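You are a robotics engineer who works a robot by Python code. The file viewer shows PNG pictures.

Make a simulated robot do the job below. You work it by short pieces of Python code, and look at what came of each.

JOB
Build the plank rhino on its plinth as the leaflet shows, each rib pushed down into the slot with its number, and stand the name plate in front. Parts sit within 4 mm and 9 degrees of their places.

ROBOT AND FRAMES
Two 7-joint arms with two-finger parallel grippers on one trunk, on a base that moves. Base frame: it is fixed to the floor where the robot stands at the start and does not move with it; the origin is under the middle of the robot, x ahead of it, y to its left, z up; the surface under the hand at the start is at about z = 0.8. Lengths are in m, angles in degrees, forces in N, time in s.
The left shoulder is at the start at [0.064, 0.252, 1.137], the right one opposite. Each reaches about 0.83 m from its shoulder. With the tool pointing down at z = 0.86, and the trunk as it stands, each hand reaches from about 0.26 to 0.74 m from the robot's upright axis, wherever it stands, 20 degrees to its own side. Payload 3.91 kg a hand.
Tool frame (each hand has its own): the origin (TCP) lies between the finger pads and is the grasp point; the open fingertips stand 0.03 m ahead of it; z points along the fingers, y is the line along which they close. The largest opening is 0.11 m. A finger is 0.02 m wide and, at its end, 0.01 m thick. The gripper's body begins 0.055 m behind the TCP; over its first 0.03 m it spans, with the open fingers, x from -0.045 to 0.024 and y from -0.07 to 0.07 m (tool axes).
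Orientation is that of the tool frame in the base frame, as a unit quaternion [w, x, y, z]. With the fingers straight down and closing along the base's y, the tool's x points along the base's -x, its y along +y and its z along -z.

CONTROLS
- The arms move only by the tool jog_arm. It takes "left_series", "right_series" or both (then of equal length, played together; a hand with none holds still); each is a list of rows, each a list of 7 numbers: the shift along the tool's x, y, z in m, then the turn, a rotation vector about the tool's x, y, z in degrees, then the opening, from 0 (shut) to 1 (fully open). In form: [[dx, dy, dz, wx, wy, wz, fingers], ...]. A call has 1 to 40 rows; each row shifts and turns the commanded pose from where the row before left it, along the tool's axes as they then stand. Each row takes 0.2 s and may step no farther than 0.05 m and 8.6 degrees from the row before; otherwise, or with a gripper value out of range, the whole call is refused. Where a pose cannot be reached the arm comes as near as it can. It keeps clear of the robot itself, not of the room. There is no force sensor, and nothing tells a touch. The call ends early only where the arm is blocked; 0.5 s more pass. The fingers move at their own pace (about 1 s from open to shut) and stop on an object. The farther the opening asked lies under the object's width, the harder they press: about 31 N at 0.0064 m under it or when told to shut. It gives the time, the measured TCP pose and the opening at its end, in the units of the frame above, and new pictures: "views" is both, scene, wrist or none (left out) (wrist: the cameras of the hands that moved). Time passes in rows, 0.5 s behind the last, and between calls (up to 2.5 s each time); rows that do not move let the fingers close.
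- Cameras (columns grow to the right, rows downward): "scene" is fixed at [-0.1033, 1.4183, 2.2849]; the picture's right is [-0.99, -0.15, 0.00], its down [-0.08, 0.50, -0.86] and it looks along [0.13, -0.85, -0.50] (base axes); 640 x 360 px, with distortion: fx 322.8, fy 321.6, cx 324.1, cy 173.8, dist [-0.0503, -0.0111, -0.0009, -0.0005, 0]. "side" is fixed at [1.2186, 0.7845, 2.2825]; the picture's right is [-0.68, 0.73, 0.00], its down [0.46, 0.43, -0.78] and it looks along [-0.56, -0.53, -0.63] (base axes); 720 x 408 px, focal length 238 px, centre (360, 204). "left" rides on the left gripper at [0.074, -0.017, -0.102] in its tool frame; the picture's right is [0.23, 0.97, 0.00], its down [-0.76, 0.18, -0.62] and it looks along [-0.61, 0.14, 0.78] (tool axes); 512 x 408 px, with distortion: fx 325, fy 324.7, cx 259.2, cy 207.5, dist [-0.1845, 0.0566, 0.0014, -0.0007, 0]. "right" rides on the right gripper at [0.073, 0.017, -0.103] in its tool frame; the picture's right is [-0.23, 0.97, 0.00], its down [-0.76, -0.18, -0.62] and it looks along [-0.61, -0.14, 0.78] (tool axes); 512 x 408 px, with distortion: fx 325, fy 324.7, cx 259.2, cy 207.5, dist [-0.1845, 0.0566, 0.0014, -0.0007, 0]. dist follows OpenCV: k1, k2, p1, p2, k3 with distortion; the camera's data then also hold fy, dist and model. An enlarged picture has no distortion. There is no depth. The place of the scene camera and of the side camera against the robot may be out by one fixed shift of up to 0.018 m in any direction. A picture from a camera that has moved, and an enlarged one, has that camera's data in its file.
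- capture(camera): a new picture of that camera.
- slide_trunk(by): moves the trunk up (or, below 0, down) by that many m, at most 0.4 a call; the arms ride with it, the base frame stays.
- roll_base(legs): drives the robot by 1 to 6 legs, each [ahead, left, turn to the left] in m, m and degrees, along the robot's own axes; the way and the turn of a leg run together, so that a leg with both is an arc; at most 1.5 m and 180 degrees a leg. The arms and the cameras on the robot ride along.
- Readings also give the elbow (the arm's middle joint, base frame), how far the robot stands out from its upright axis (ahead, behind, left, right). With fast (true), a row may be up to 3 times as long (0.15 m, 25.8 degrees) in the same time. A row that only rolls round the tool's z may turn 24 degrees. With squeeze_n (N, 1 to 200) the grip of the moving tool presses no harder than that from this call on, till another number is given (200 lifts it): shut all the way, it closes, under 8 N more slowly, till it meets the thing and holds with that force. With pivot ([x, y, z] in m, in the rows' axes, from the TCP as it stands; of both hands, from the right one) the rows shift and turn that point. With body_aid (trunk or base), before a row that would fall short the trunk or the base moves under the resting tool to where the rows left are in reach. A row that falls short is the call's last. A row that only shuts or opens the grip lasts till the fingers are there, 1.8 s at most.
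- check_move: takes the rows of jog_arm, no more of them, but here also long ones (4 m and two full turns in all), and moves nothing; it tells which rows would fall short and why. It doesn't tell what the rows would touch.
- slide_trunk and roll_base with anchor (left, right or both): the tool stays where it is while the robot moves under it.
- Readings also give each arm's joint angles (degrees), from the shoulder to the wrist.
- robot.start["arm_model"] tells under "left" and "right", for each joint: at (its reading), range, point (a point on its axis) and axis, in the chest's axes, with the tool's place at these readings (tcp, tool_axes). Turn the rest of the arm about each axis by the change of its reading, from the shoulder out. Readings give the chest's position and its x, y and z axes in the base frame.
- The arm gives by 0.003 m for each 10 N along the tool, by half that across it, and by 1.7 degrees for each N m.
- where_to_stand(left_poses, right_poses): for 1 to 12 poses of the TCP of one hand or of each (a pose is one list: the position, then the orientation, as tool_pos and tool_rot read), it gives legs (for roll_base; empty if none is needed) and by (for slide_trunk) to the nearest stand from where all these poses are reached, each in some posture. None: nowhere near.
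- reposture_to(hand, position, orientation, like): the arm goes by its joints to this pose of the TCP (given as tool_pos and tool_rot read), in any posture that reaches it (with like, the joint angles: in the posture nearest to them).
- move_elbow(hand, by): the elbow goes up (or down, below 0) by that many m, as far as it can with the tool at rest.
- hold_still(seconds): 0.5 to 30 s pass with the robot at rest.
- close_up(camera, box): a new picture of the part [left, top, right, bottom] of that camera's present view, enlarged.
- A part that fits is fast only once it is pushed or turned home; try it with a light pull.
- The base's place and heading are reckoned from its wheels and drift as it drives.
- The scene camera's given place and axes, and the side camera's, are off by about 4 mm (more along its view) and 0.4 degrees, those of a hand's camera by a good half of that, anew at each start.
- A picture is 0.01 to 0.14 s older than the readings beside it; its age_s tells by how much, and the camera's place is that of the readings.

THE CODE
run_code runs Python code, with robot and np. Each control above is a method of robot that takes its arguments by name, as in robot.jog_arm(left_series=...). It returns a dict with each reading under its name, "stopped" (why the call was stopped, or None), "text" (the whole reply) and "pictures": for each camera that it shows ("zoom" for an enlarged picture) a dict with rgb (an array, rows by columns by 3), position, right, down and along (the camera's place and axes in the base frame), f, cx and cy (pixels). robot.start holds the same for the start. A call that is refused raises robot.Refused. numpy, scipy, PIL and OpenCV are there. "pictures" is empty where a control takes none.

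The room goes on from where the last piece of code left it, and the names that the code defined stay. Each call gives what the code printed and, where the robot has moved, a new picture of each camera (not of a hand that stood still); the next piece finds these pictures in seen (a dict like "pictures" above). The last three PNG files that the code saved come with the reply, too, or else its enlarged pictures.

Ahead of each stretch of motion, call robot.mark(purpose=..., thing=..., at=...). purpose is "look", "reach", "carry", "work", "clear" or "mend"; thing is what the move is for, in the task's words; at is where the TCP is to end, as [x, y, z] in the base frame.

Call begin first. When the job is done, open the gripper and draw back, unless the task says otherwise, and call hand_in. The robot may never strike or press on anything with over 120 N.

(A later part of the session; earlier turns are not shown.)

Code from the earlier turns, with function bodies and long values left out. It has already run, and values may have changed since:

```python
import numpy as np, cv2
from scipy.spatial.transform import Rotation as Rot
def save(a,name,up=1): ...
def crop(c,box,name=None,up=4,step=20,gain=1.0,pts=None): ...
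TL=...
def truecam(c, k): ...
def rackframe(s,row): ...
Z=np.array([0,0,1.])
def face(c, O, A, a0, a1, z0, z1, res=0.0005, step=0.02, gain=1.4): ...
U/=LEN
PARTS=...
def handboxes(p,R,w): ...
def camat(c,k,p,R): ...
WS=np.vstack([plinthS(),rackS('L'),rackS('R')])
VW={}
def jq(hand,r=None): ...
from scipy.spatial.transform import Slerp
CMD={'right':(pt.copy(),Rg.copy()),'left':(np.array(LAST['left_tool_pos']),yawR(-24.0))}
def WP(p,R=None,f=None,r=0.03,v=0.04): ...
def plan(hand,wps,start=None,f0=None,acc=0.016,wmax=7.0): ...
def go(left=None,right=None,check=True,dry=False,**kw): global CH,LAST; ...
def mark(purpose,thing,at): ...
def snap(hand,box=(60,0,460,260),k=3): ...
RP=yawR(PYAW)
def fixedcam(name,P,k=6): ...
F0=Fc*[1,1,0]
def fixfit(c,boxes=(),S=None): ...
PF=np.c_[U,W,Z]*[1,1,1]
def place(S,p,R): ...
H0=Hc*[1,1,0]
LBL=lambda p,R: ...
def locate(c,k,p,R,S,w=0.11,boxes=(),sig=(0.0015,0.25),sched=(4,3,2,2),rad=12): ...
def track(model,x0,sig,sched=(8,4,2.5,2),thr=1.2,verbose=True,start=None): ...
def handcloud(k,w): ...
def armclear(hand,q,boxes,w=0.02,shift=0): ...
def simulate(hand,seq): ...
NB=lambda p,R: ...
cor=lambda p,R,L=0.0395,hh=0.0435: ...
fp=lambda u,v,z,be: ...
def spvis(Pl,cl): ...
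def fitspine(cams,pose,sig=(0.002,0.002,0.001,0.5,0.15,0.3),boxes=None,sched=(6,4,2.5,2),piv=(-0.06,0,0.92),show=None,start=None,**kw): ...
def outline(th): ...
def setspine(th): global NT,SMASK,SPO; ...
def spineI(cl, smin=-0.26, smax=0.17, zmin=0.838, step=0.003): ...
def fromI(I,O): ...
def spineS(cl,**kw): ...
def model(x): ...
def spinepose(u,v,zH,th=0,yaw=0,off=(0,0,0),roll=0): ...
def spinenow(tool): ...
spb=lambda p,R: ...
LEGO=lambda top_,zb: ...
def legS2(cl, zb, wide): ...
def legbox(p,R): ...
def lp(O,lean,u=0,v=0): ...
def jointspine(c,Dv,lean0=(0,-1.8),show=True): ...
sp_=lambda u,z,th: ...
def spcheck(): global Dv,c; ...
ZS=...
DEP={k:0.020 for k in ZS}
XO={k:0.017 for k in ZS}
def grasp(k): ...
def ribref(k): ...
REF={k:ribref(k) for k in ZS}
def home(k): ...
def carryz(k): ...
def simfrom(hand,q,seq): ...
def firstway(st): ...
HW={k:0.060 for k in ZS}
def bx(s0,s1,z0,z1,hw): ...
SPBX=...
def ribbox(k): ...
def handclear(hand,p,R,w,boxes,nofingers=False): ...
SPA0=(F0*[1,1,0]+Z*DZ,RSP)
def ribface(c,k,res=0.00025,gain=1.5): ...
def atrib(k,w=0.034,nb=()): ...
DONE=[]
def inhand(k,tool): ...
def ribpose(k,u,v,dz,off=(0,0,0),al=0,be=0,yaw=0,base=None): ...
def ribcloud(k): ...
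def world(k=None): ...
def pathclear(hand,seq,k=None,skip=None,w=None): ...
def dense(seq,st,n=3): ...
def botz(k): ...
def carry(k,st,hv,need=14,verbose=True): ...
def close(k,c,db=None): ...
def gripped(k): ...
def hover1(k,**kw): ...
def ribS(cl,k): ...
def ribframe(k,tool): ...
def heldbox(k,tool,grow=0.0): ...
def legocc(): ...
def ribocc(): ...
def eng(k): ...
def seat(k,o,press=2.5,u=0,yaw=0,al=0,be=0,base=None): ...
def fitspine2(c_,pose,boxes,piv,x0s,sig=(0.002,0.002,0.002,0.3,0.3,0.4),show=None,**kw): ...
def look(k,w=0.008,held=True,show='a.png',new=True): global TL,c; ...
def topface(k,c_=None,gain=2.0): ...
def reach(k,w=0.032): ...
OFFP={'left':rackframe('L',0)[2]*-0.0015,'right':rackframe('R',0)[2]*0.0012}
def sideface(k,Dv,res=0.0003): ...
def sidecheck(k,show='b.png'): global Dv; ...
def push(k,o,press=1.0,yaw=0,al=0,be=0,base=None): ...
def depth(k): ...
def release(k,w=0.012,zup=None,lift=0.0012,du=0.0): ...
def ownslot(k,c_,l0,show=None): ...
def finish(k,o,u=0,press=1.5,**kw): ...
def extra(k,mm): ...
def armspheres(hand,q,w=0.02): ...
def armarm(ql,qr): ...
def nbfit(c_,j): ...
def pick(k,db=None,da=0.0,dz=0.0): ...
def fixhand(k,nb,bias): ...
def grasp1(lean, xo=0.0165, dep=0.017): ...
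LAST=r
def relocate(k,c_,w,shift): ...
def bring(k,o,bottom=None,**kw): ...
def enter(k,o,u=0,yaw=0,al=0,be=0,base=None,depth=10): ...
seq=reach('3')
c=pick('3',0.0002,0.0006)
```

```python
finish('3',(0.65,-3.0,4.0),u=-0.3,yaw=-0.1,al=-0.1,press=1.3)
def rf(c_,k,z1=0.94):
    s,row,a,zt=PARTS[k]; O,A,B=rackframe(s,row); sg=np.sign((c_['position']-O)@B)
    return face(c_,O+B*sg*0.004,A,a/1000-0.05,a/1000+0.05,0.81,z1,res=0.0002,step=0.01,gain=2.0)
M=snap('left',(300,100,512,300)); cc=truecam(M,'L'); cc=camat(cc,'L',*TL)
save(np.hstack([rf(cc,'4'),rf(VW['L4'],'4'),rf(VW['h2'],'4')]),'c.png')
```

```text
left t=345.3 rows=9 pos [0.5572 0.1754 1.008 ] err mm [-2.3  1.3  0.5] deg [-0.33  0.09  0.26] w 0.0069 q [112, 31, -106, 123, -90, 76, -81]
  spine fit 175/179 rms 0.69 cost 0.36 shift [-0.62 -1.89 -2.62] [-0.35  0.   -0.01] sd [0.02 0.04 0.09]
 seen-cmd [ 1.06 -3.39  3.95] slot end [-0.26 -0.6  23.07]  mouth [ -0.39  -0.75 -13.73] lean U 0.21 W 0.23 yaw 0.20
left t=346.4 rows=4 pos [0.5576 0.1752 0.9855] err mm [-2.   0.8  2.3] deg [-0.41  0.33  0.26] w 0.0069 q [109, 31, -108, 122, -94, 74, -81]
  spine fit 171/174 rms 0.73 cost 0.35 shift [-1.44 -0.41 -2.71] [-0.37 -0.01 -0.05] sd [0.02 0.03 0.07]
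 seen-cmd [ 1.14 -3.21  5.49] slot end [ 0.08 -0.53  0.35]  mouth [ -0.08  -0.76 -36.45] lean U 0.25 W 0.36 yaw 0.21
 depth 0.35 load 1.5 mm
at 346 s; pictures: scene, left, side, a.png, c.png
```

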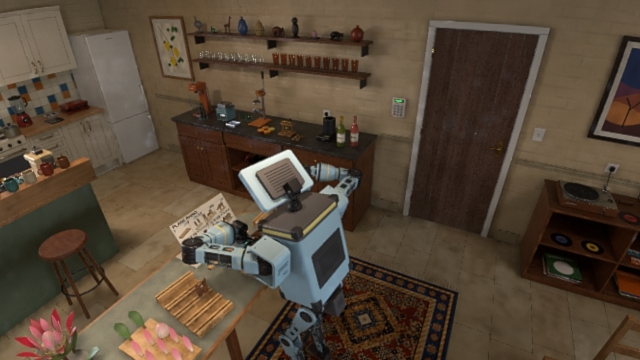

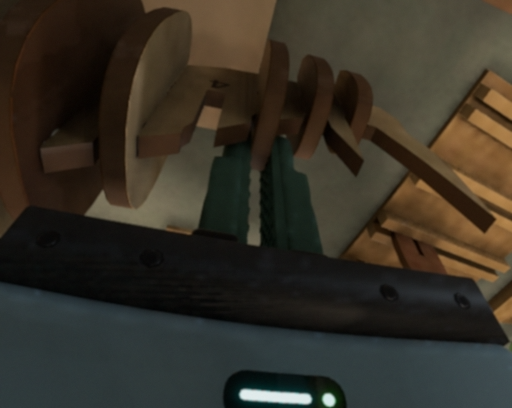

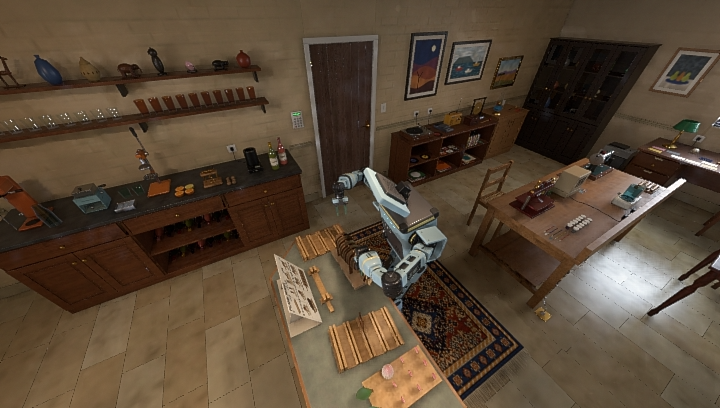

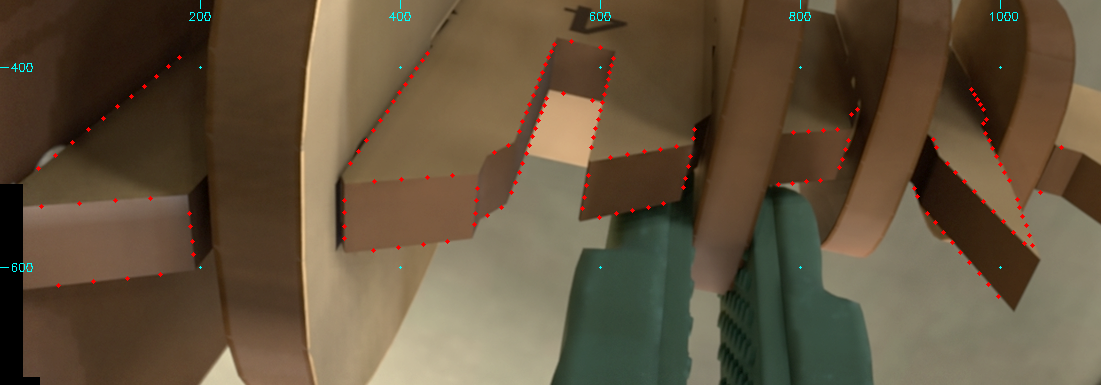

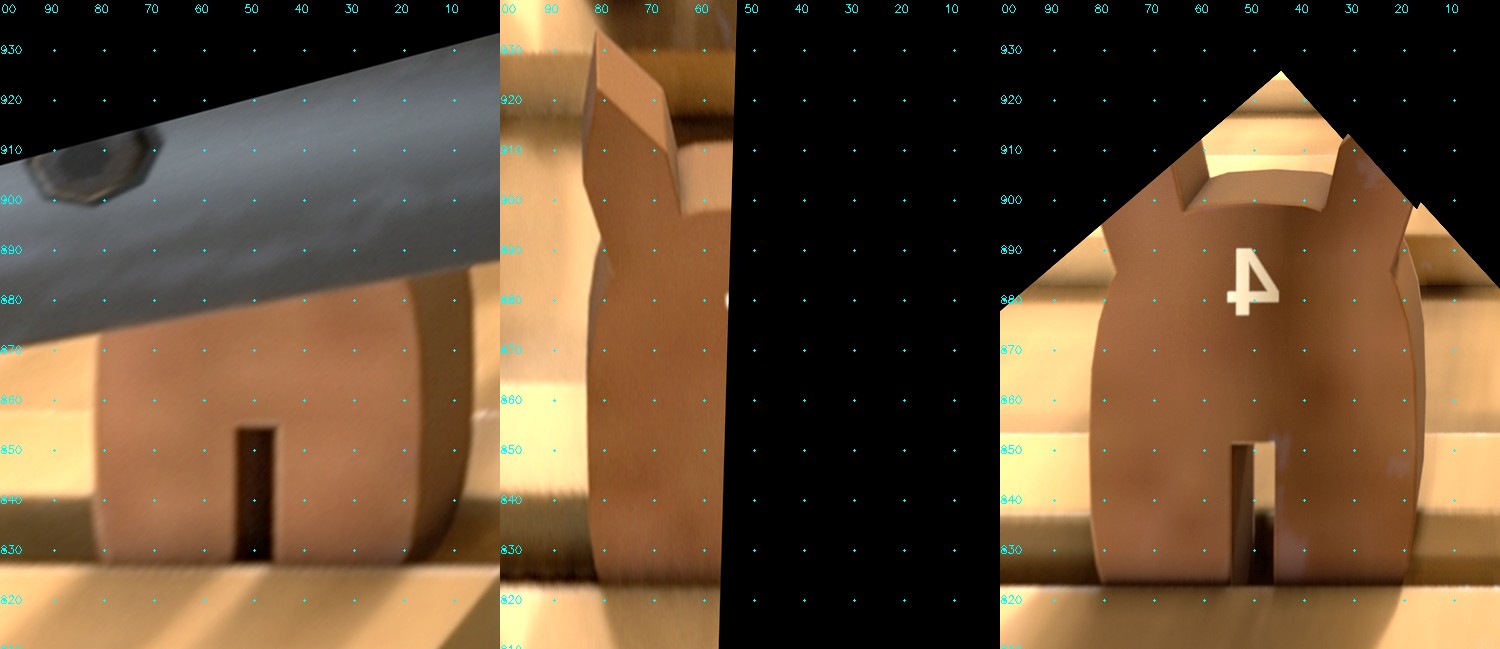

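```python
release('3',lift=0.0014,zup=1.062)
XO['4']=0.022; DEP['4']=0.008; PARTS['4']=PARTS['4'][:2]+(50.2,0.8995); REF['4']=ribref('4')
def heldbox(k,tool,grow=0.0):
    e,Rr=ribframe(k,tool); h=(PARTS[k][3]-0.806+(0.024 if k=='4' else 0))/2; return (e+Rr@[0,0,h-botz(k)],Rr,np.array([HW[k],0.004+grow,h]))
g,R=grasp('4'); g=g-rackframe('L',0)[2]*-0.004; st=CMD['left']
m=(st[0]*0.55+g*0.45)*[1,1,0]+Z*1.062; Rm=Slerp([0,1],Rot.from_matrix(np.array([st[1],R])))(0.55).as_matrix()
wps=[WP(m,Rm,0.032,r=0.07),WP(g+Z*0.08,R,r=0.025),WP(g+Z*0.046,R,r=0.001)]
cl=pathclear('left',dense(plan('left',wps),st)); seq=plan('left',wps+[WP(g,R,v=0.018)]); Q,E,m_=simfrom('left',jq('left'),seq); print(cl,E,m_.round()); assert cl[0]>11 and E<5e-4
mark('reach','rib 4',g); go(left=seq)
c=atrib('4',0.032)
```

```text
left t=348.3 rows=8 pos [0.5591 0.1771 1.0619] err mm [-0.5  2.7 -0.1] deg [0.04 0.27 0.26] w 0.0119 q [117, 32, -102, 123, -82, 80, -82]
(np.float64(12.4), 'neck', 0) 5.707775292178118e-07 [52. 55. 32. 21. 72. 34. 90.]
left t=352.4 rows=18 pos [0.7624 0.3702 0.9221] err mm [-2.2 -0.6  0.6] deg [-0.18  0.29 -0.1 ] w 0.0315 q [106, 58, -115, 98, -92, 67, -52]
  edges [97] of [108] rms 0.50
  coarse [-7.  8.] shift mm [-0.98 -0.32 -1.27] turn deg [-0.05  0.13  0.19] sd [0.16 0.16 0.11] [0.07 0.07 0.04]
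4 tool a 72.2 b 1.07 z 0.9213 tool z axis in A,B deg [-0.4  -0.15] yaw -0.03
seen-cmd (tool axes) [-0.03  2.93  0.25]
at 352 s; pictures: scene, left, side, a.png, b.png
```

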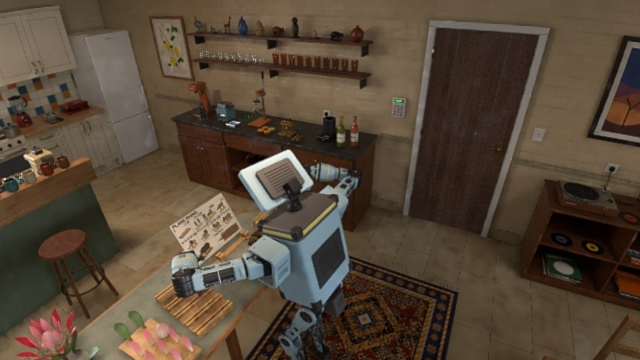

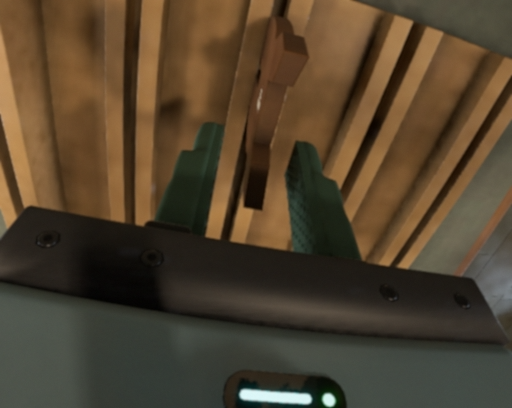

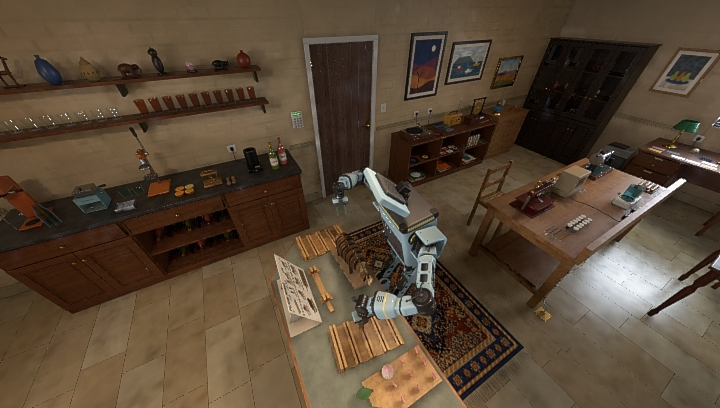

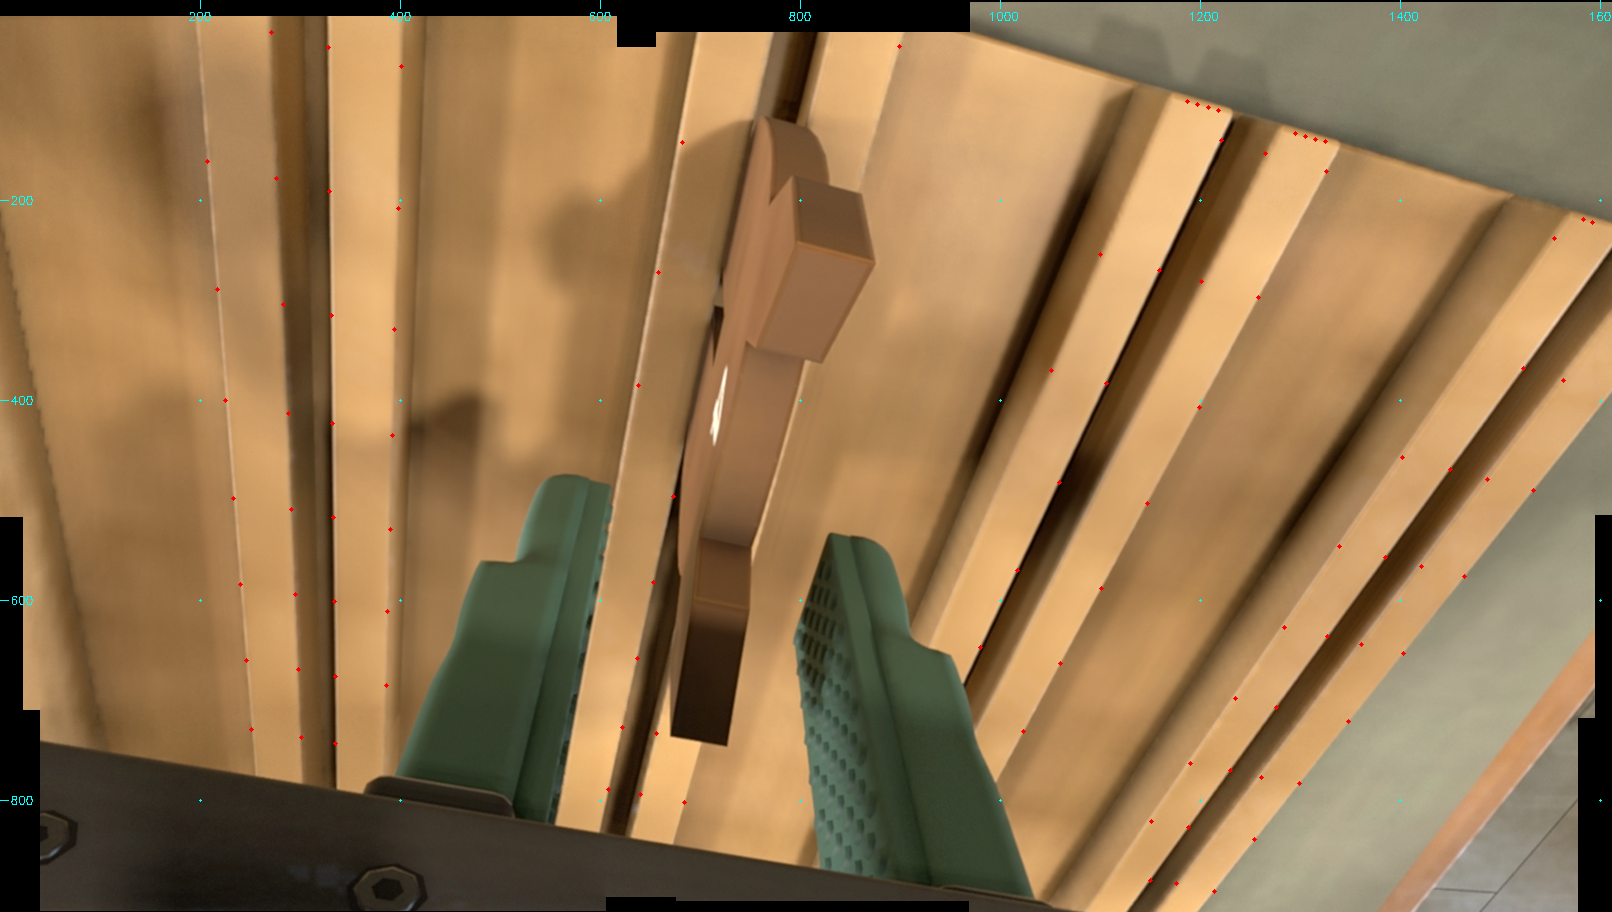

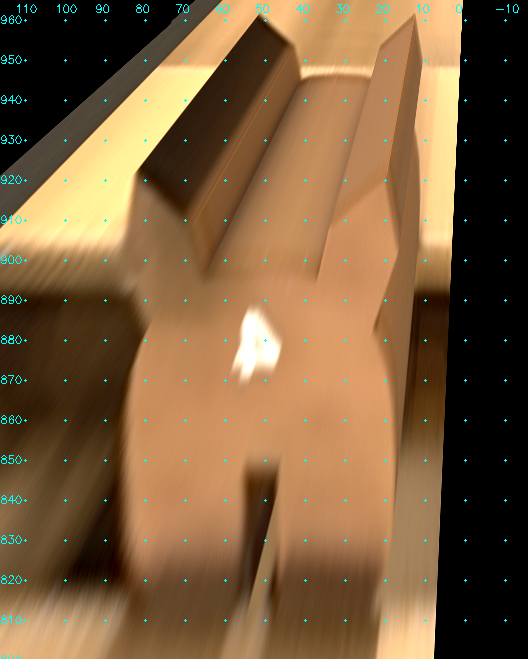

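```python
c=pick('4',-0.0007); fixhand('4',(),0.4)
off=bring('4',(0.9,-3.1,4.0),yaw=-0.15,al=-0.15)
```

```text
slot end in tool [21.55  0.   69.11] pitch -0.40
left t=353.3 rows=2 pos [0.7621 0.3712 0.9215] err mm [-1.9  0.1  0. ] deg [-0.18  0.29 -0.1 ] w 0.0075 q [106, 59, -115, 99, -92, 67, -52]
  edges [97] of [107] rms 0.53
  coarse [-5. -2.] shift mm [-0.47  1.02  0.4 ] turn deg [-0.09  0.07  0.17] sd [0.18 0.17 0.12] [0.07 0.07 0.04]
4 tool a 73.1 b -0.29 z 0.9212 tool z axis in A,B deg [-0.42 -0.11] yaw -0.04
 slot end in tool [22.39  0.   69.09] pitch -0.42
 own (np.float64(0.0), np.float64(-0.3000000000000005)) corrections [-0.4  0. ] -> [22.19  0.   69.09]
 carry: bottom at 1.045 lift 0.07 f 0.8 rows 21 clear (np.float64(22.8), 'neck', 34) joint margin [44 51 32 27 72 26 81]
 arm-arm 369 forearm 198
left t=357.9 rows=21 pos [0.5568 0.1524 1.1151] err mm [-1.5  2.   1.5] deg [-0.18  0.2   0.08] w 0.0075 q [123, 28, -98, 118, -74, 83, -84]
  spine fit 172/177 rms 0.58 cost 0.28 shift [-1.96 -1.51 -2.92] [-0.34  0.12 -0.13] sd [0.04 0.04 0.15]
 seen-cmd [ 1.42 -2.51  4.35] slot end [ 0.36  0.25 98.77]  mouth [ 0.42  0.02 52.47] lean U -0.08 W 0.28 yaw 0.05
at 358 s; pictures: scene, left, side, a.png
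```

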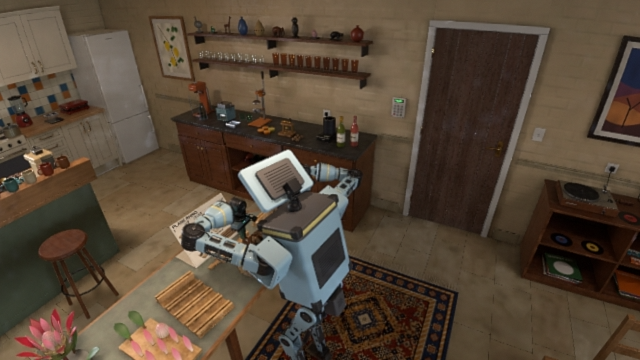

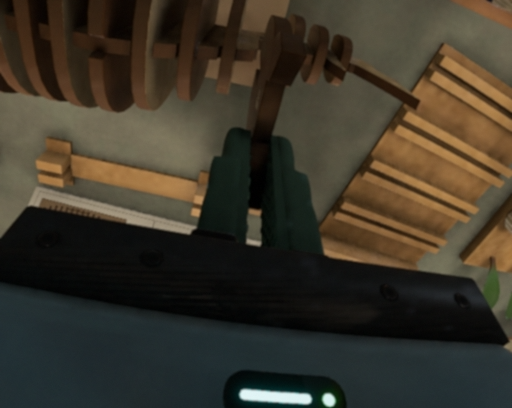

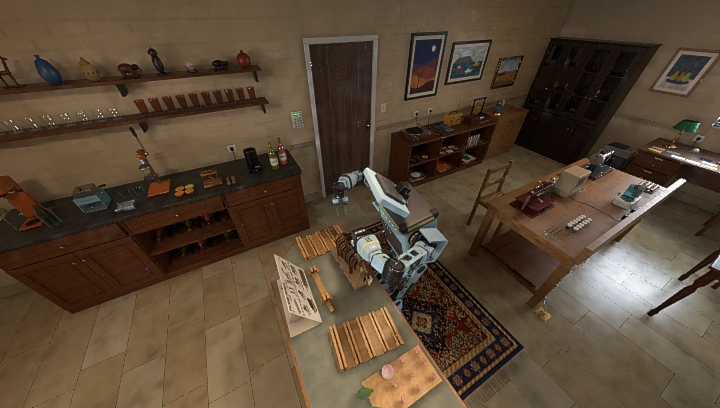

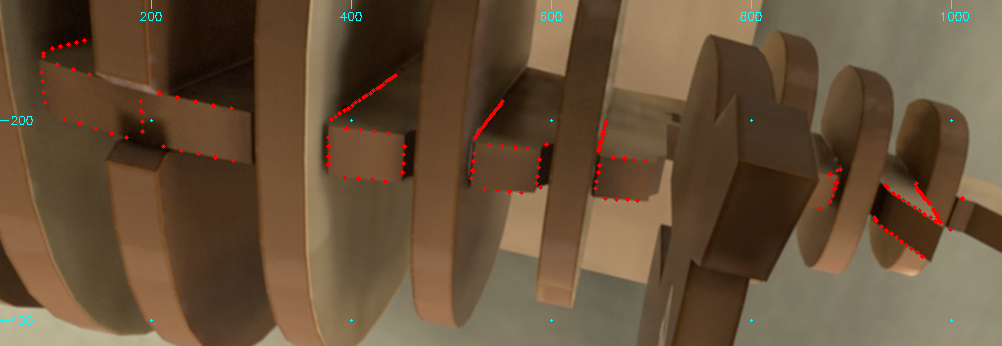

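```python
finish('4',(1.25,-2.7,4.1),u=-0.35,yaw=-0.15,al=-0.1,press=1.4)
```

```text
left t=360.0 rows=9 pos [0.5555 0.1512 1.0484] err mm [-2.2  1.3  1.2] deg [-0.02  0.17  0.08] w 0.0075 q [116, 27, -103, 119, -83, 78, -82]
  spine fit 152/157 rms 0.62 cost 0.31 shift [-2.44 -1.35 -2.71] [-0.33  0.05 -0.04] sd [0.03 0.04 0.14]
 seen-cmd [ 1.3  -3.19  4.56] slot end [-0.33 -0.84 32.58]  mouth [ -0.23  -1.07 -13.72] lean U -0.12 W 0.29 yaw -0.01
left t=361.2 rows=5 pos [0.5558 0.1506 1.0161] err mm [-2.   0.3  2.8] deg [-0.02  0.17  0.08] w 0.0075 q [113, 27, -106, 119, -87, 75, -81]
  spine fit 154/157 rms 0.67 cost 0.31 shift [-1.96 -1.74 -3.15] [-0.15  0.11 -0.04] sd [0.03 0.04 0.08]
 seen-cmd [ 1.06 -3.5   6.55] slot end [-0.32 -1.07  0.68]  mouth [ -0.29  -1.25 -45.62] lean U -0.03 W 0.22 yaw -0.04
 depth 0.68 load 2.0 mm
at 361 s; pictures: scene, left, side, a.png
```

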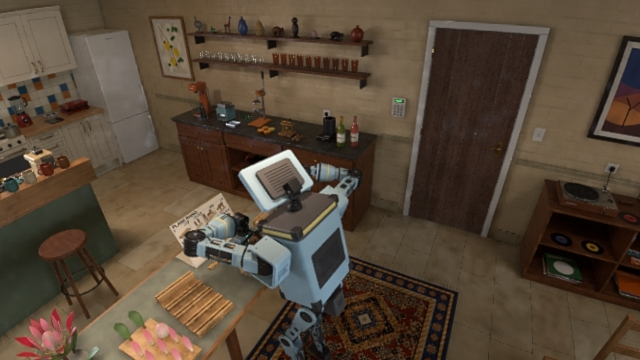

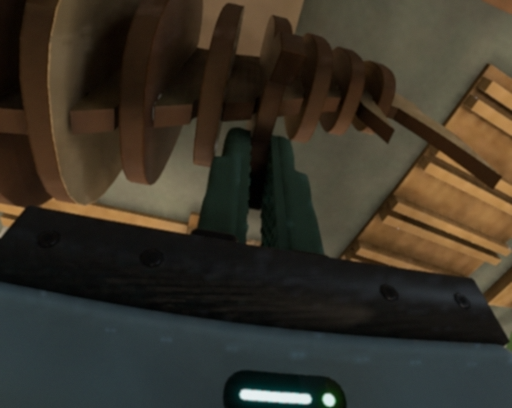

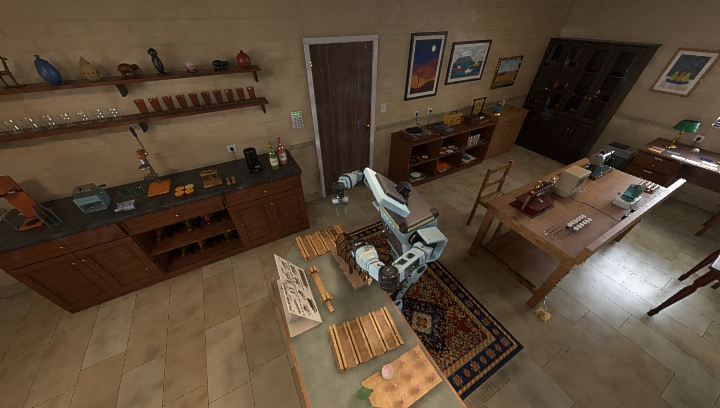

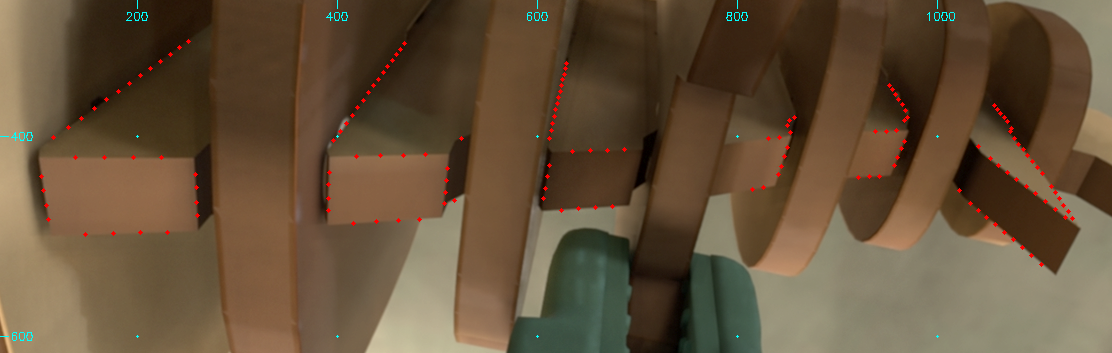

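```python
p,R=CMD['left']; p=p+Z*0.0018; pe=np.array([0.70,0.47,1.11]); w=0.0125
Re=Rot.from_rotvec(Z*np.radians(25)).as_matrix()@RP
seq=[(p,R,w/0.11)]*2+plan('left',[WP(p+Z*0.04,R,w,v=0.012,r=0.001),WP(p*[1,1,0]+Z*1.10,R,w,r=0.025),WP(pe,Re,0.05)],start=(p,R),f0=w/0.11)
DONE.append('4'); i0=next(i for i,s in enumerate(seq) if s[0][2]>1.075); print(pathclear('left',seq[i0:])); Q,E,m_=simfrom('left',jq('left'),seq); print(E,m_.round()); assert E<5e-4
print([(round(s[0][2],3),round(s[2]*110)) for s in seq])
mark('clear','rib 4',pe); go(left=seq)
Dv=fixfit(fixedcam('side',[H0+Z*0.82-U*0.08,F0+Z*1.1+U*0.22,F0+Z*0.82+U*0.22,H0+Z*1.1-U*0.08]),list(SPBX.values())+ribocc())
s3=fitspine([Dv],SPA0,sig=(0.002,0.001,0.0008,0.3,0.3,0.2),boxes=[legocc()+ribocc()],sched=(3,2,1.5))
crop(Dv,(200,60,500,420),'a.png',up=3,step=400,gain=1.6)
Cs=fixedcam('scene',[H0+Z*0.82-U*0.08,F0+Z*1.06+U*0.22,F0+Z*0.82+U*0.22,H0+Z*1.06-U*0.08]); crop(Cs,(0,0,Cs['rgb'].shape[1],Cs['rgb'].shape[0]),'b.png',up=2,step=900,gain=1.6)
```

```text
(np.float64(24.9), 'r4', 0)
9.402183056945657e-07 [42. 50. 41. 17. 77. 18. 60.]
[(np.float64(1.015), 13), (np.float64(1.015), 13), (np.float64(1.022), 13), (np.float64(1.034), 13), (np.float64(1.045), 13), (np.float64(1.057), 13), (np.float64(1.077), 13), (np.float64(1.1), 50), (np.float64(1.102), 50), (np.float64(1.103), 50), (np.float64(1.104), 50), (np.float64(1.105), 50), (np.float64(1.106), 50), (np.float64(1.107), 50), (np.float64(1.108), 50), (np.float64(1.109), 50), (np.float64(1.11), 50), (np.float64(1.11), 50)]
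left t=365.4 rows=18 pos [0.6982 0.4732 1.1112] err mm [-1.8  3.2  1.2] deg [-0.15  0.45 -0.03] w 0.0507 q [128, 83, -105, 118, -82, 97, -112]
  edges [68] of [69] rms 0.28
  picture shift [-0.2769  0.3437] [0.2047 0.2306]
  edges [266] of [275] rms 0.28
  spine shift (s, toward robot, z) mm [0.44 0.34 0.13] turn [-0.04 -0.02 -0.02] sd [0.54 0.32 0.7 ] [0.2  0.15 0.08]
at 365 s; pictures: scene, left, side, a.png, b.png
```

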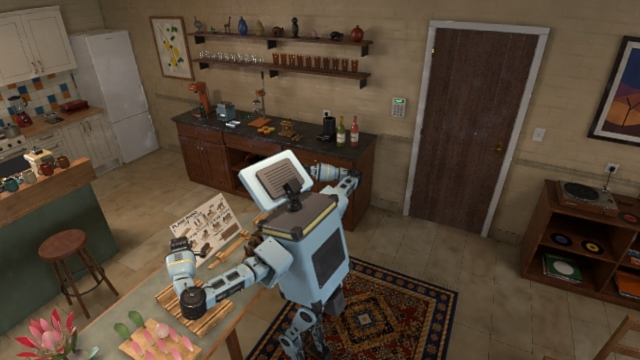

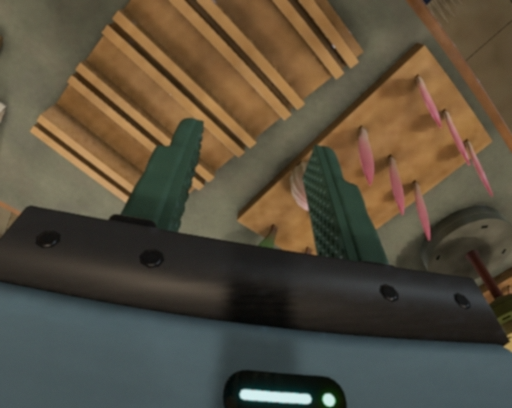

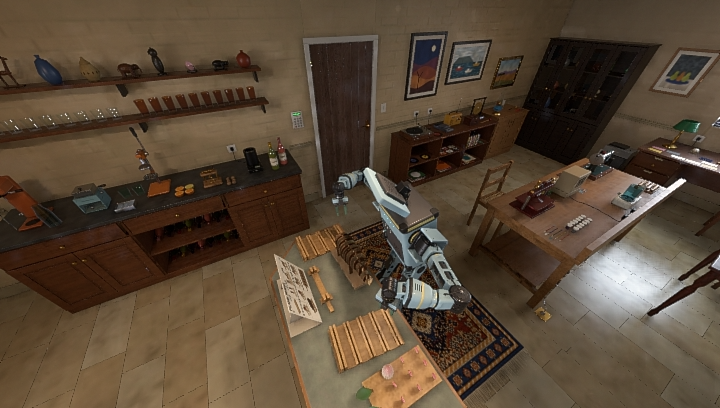

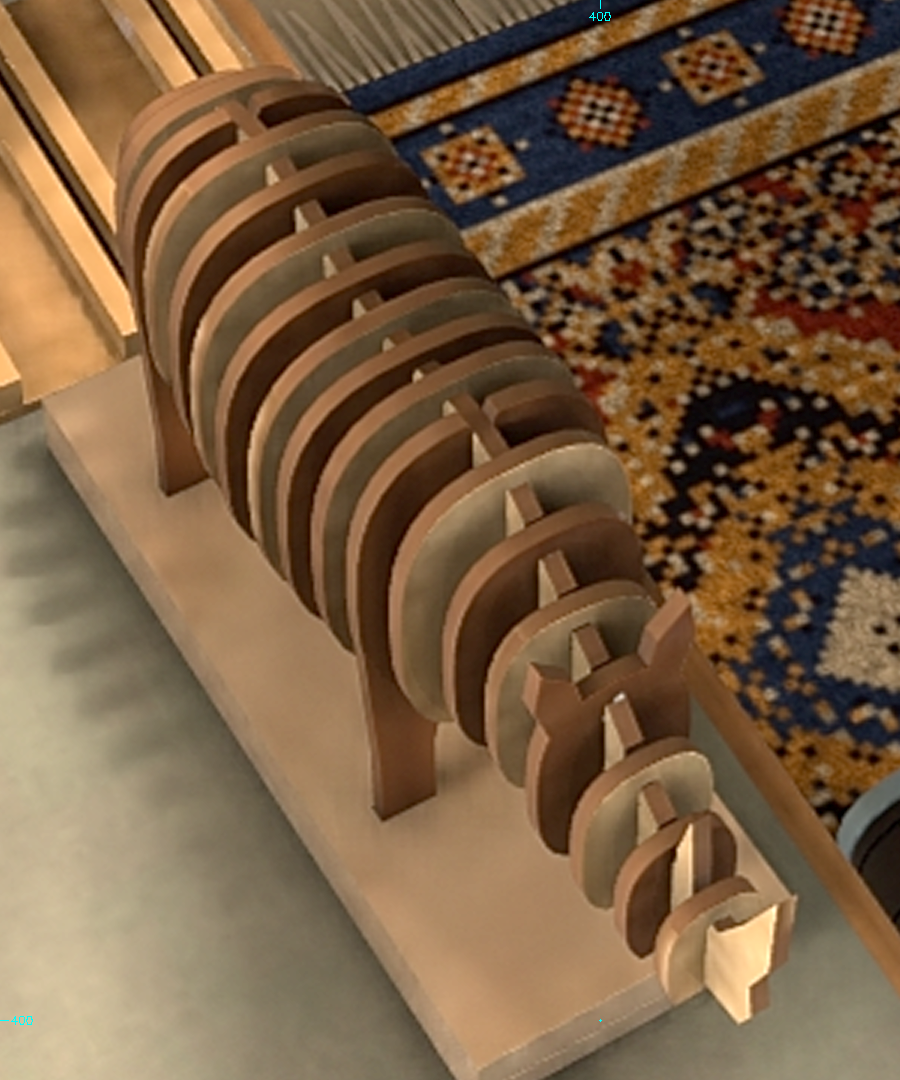

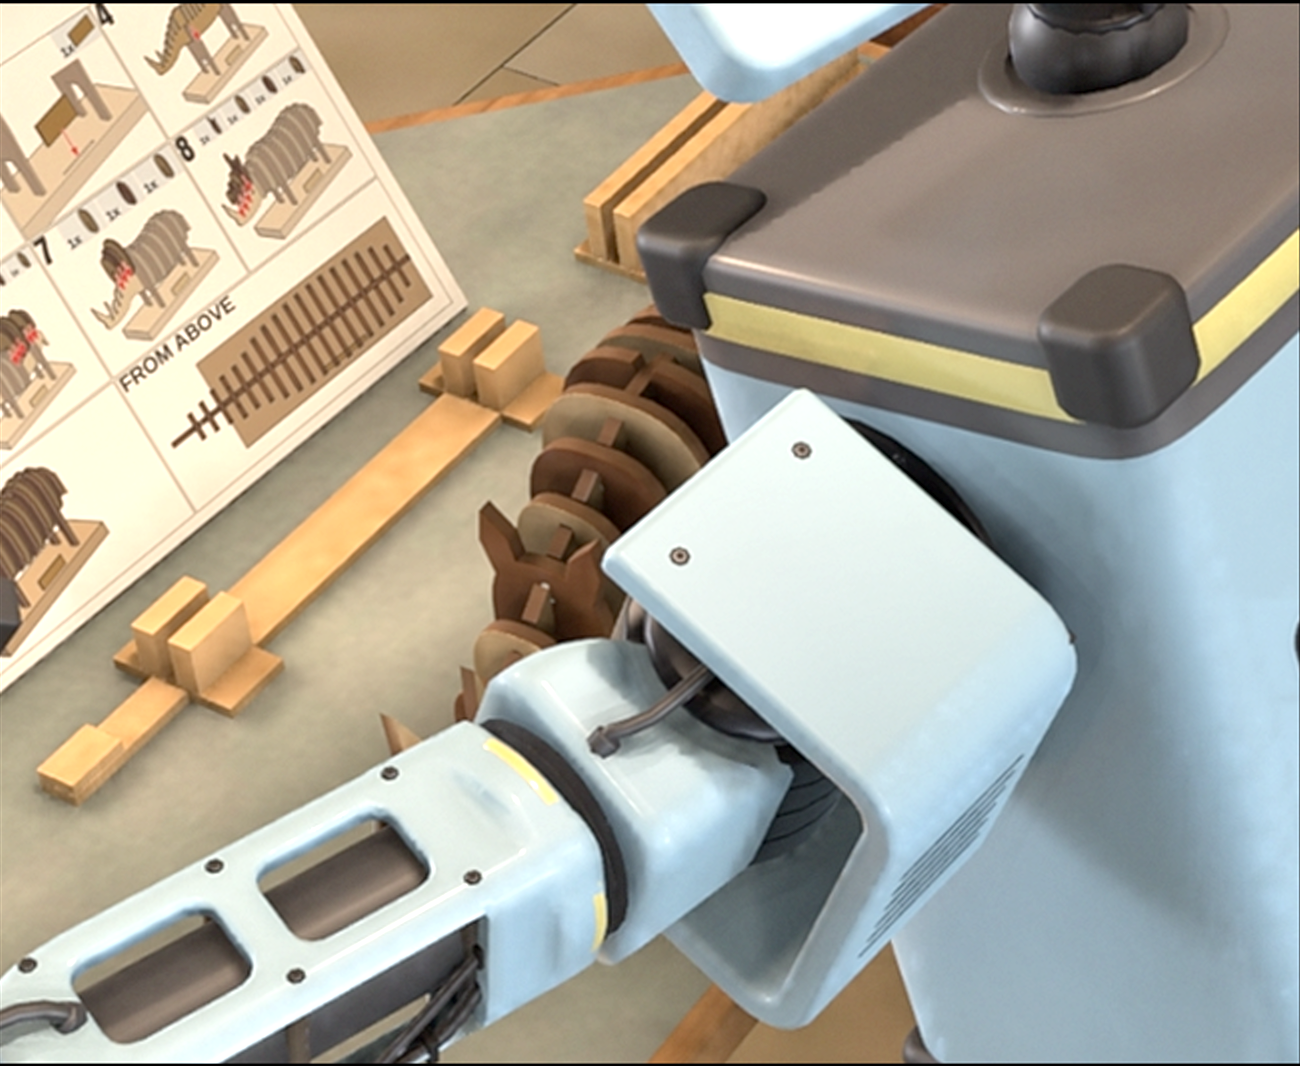

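```python
def ribtop(c_,k,side,boxes):
    h=PARTS[k][3]-ZS[k]*1e-3; a=min(0.016,HW[k]*0.42) if k!='4' else 0.011
    t=np.linspace(-a,a,15); z=h*(1-np.abs(t/HW[k])**2.8)**(1/2.8)
    S=np.vstack([np.c_[np.full(15,s),t,z,np.zeros(15),np.ones(15),np.gradient(z,t)] for s in(-0.004,0.004)])
    model=lambda x:[(c_,place(S,home(k)+U*0.0004+Z*x[0],PF),boxes)]
    x,sd,D=track(model,[0],[0.004],(4,3,2),verbose=False); return x[0]*1e3,len(D[0][0])
res={}
for k in sorted(ZS,key=int):
    oc=[b for j,b in zip(DONE,ribocc()) if j!=k and j!='4']+legocc()+([SPBX['head']] if k in('2',) else [])
    oc=[(b[0],b[1],b[2]-[0,0.002,0.003]) if b[2][2]>0.02 else b for b in oc]
    res[k]=ribtop(Dv,k,1,oc)
print({k:(round(float(v[0]),1),v[1]) for k,v in res.items()})
M=snap('right',(60,0,460,260)); c2=truecam(M,'R'); p,R=c2['tool']
c2=locate(M,'R',p,R,WS,w=0.05,boxes=list(SPBX.values())+ribocc(),rad=20); p,R=c2['tool']
s5=fitspine([c2],SPA0,sig=(0.002,0.001,0.002,0.3,0.2,0.2),boxes=[handboxes(p,R,0.05)+legocc()+ribocc()],sched=(6,4,2.5,2),piv=(-0.22,0,0.9))
for k in('15','16'): print(k,ribtop(c2,k,-1,handboxes(p,R,0.05)))
crop(c2,(380,300,950,890),'a.png',up=2,step=900,gain=1.7)
now=robot.capture(camera='side')['pictures']['side']['rgb']; st0=robot.start['pictures']['side']['rgb']
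save(np.hstack([st0[200:408,250:470],now[200:408,250:470]]),'b.png',3.5)
print(LAST['left_grip_width'],LAST['right_grip_width'],handclear('left',*CMD['left'],0.05,world()),handclear('right',*CMD['right'],0.05,world()))
```

```text
{'1': (-1.1, 30), '2': (-1.8, 14), '3': (-0.8, 30), '4': (-0.2, 30), '5': (0.2, 30), '6': (-1.0, 30), '7': (0.4, 28), '8': (0.0, 29), '9': (0.6, 30), '10': (0.1, 30), '11': (0.4, 30), '12': (0.9, 30), '13': (-0.2, 30), '14': (0.6, 28), '15': (0.5, 30), '16': (-0.6, 15)}
  edges [176] of [178] rms 0.34
  coarse [-1.  8.] shift mm [-1.21 -2.59 -1.11] turn deg [0.14 0.18 0.13] sd [0.37 0.49 0.34] [0.08 0.08 0.04]
  edges [95] of [100] rms 0.23
  spine shift (s, toward robot, z) mm [ 0.18  0.48 -1.19] turn [-0.12  0.03  0.04] sd [0.79 0.48 0.51] [0.17 0.18 0.15]
15 (np.float64(-0.34118389380528447), 30)
16 (np.float64(-0.8865965430659977), 14)
0.0507 0.05 [('horn', 239), ('head', 288), ('r1', 305)] [('r15', 184), ('rump', 187), ('r16', 188)]
at 365 s; pictures: a.png, b.png
```

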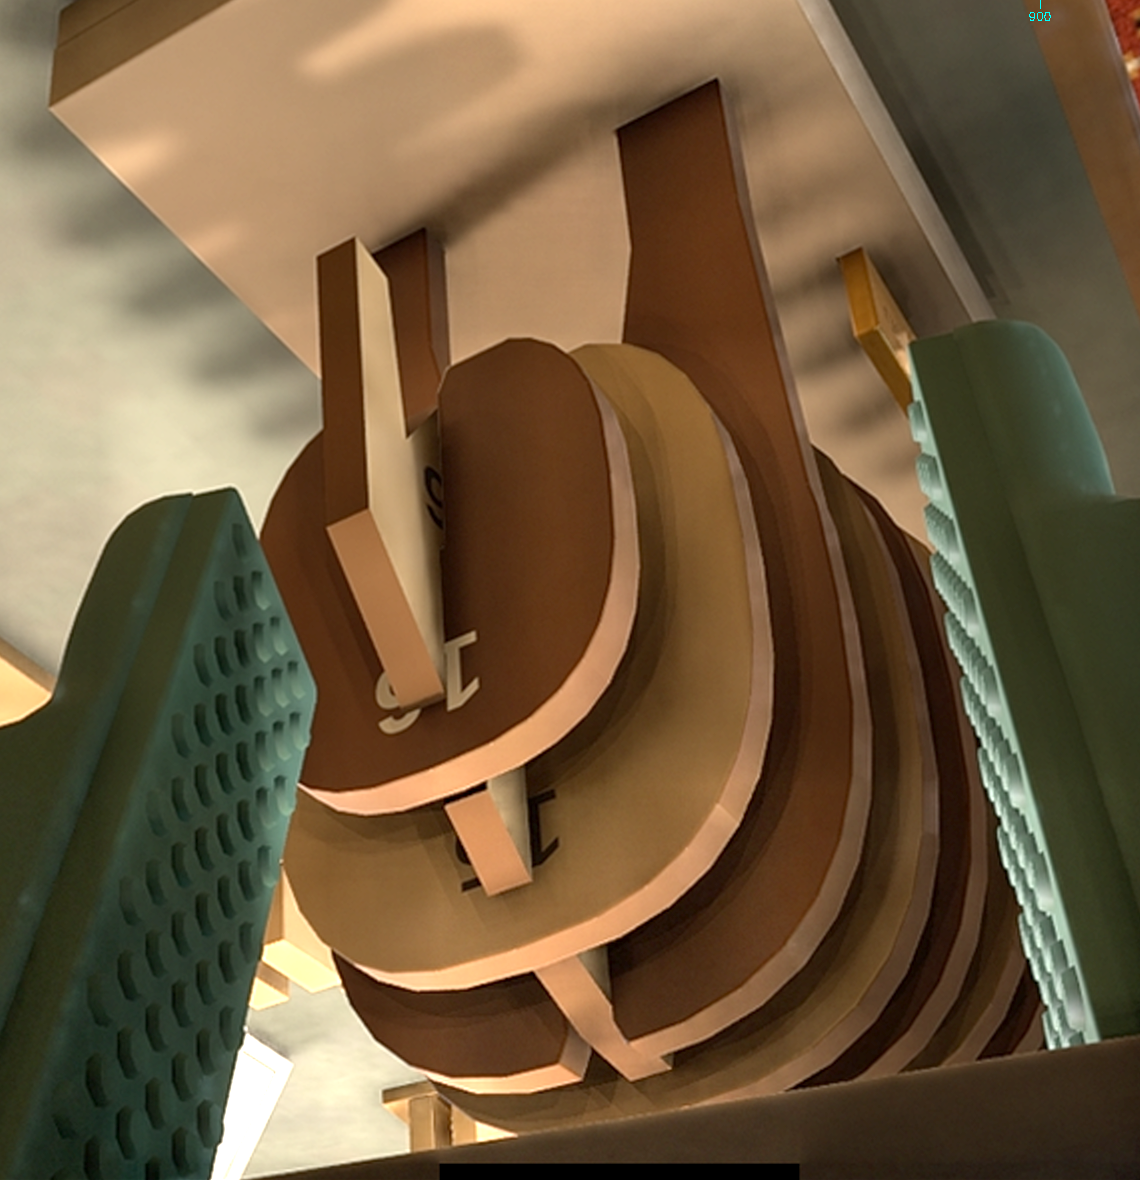

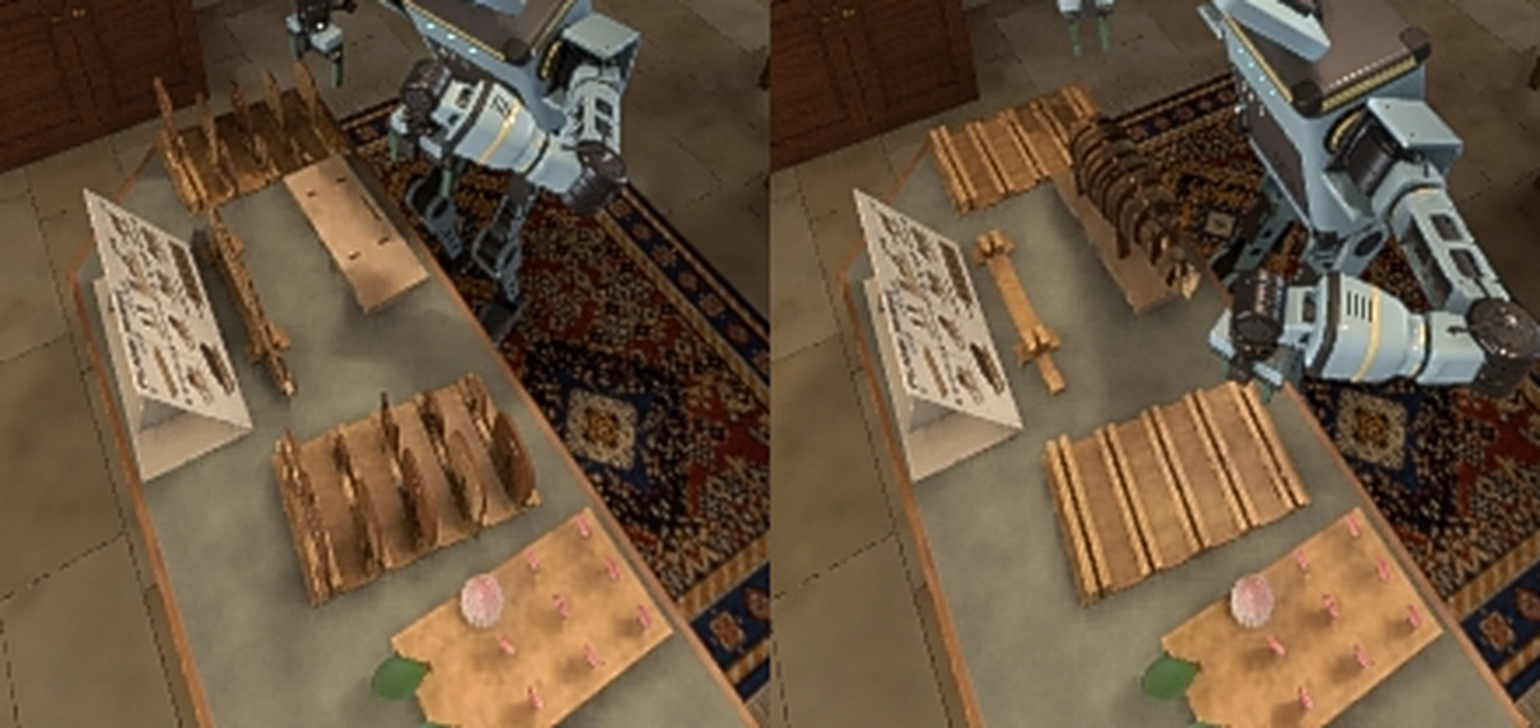

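Request:
hand_in()

```text
Handed in.
```

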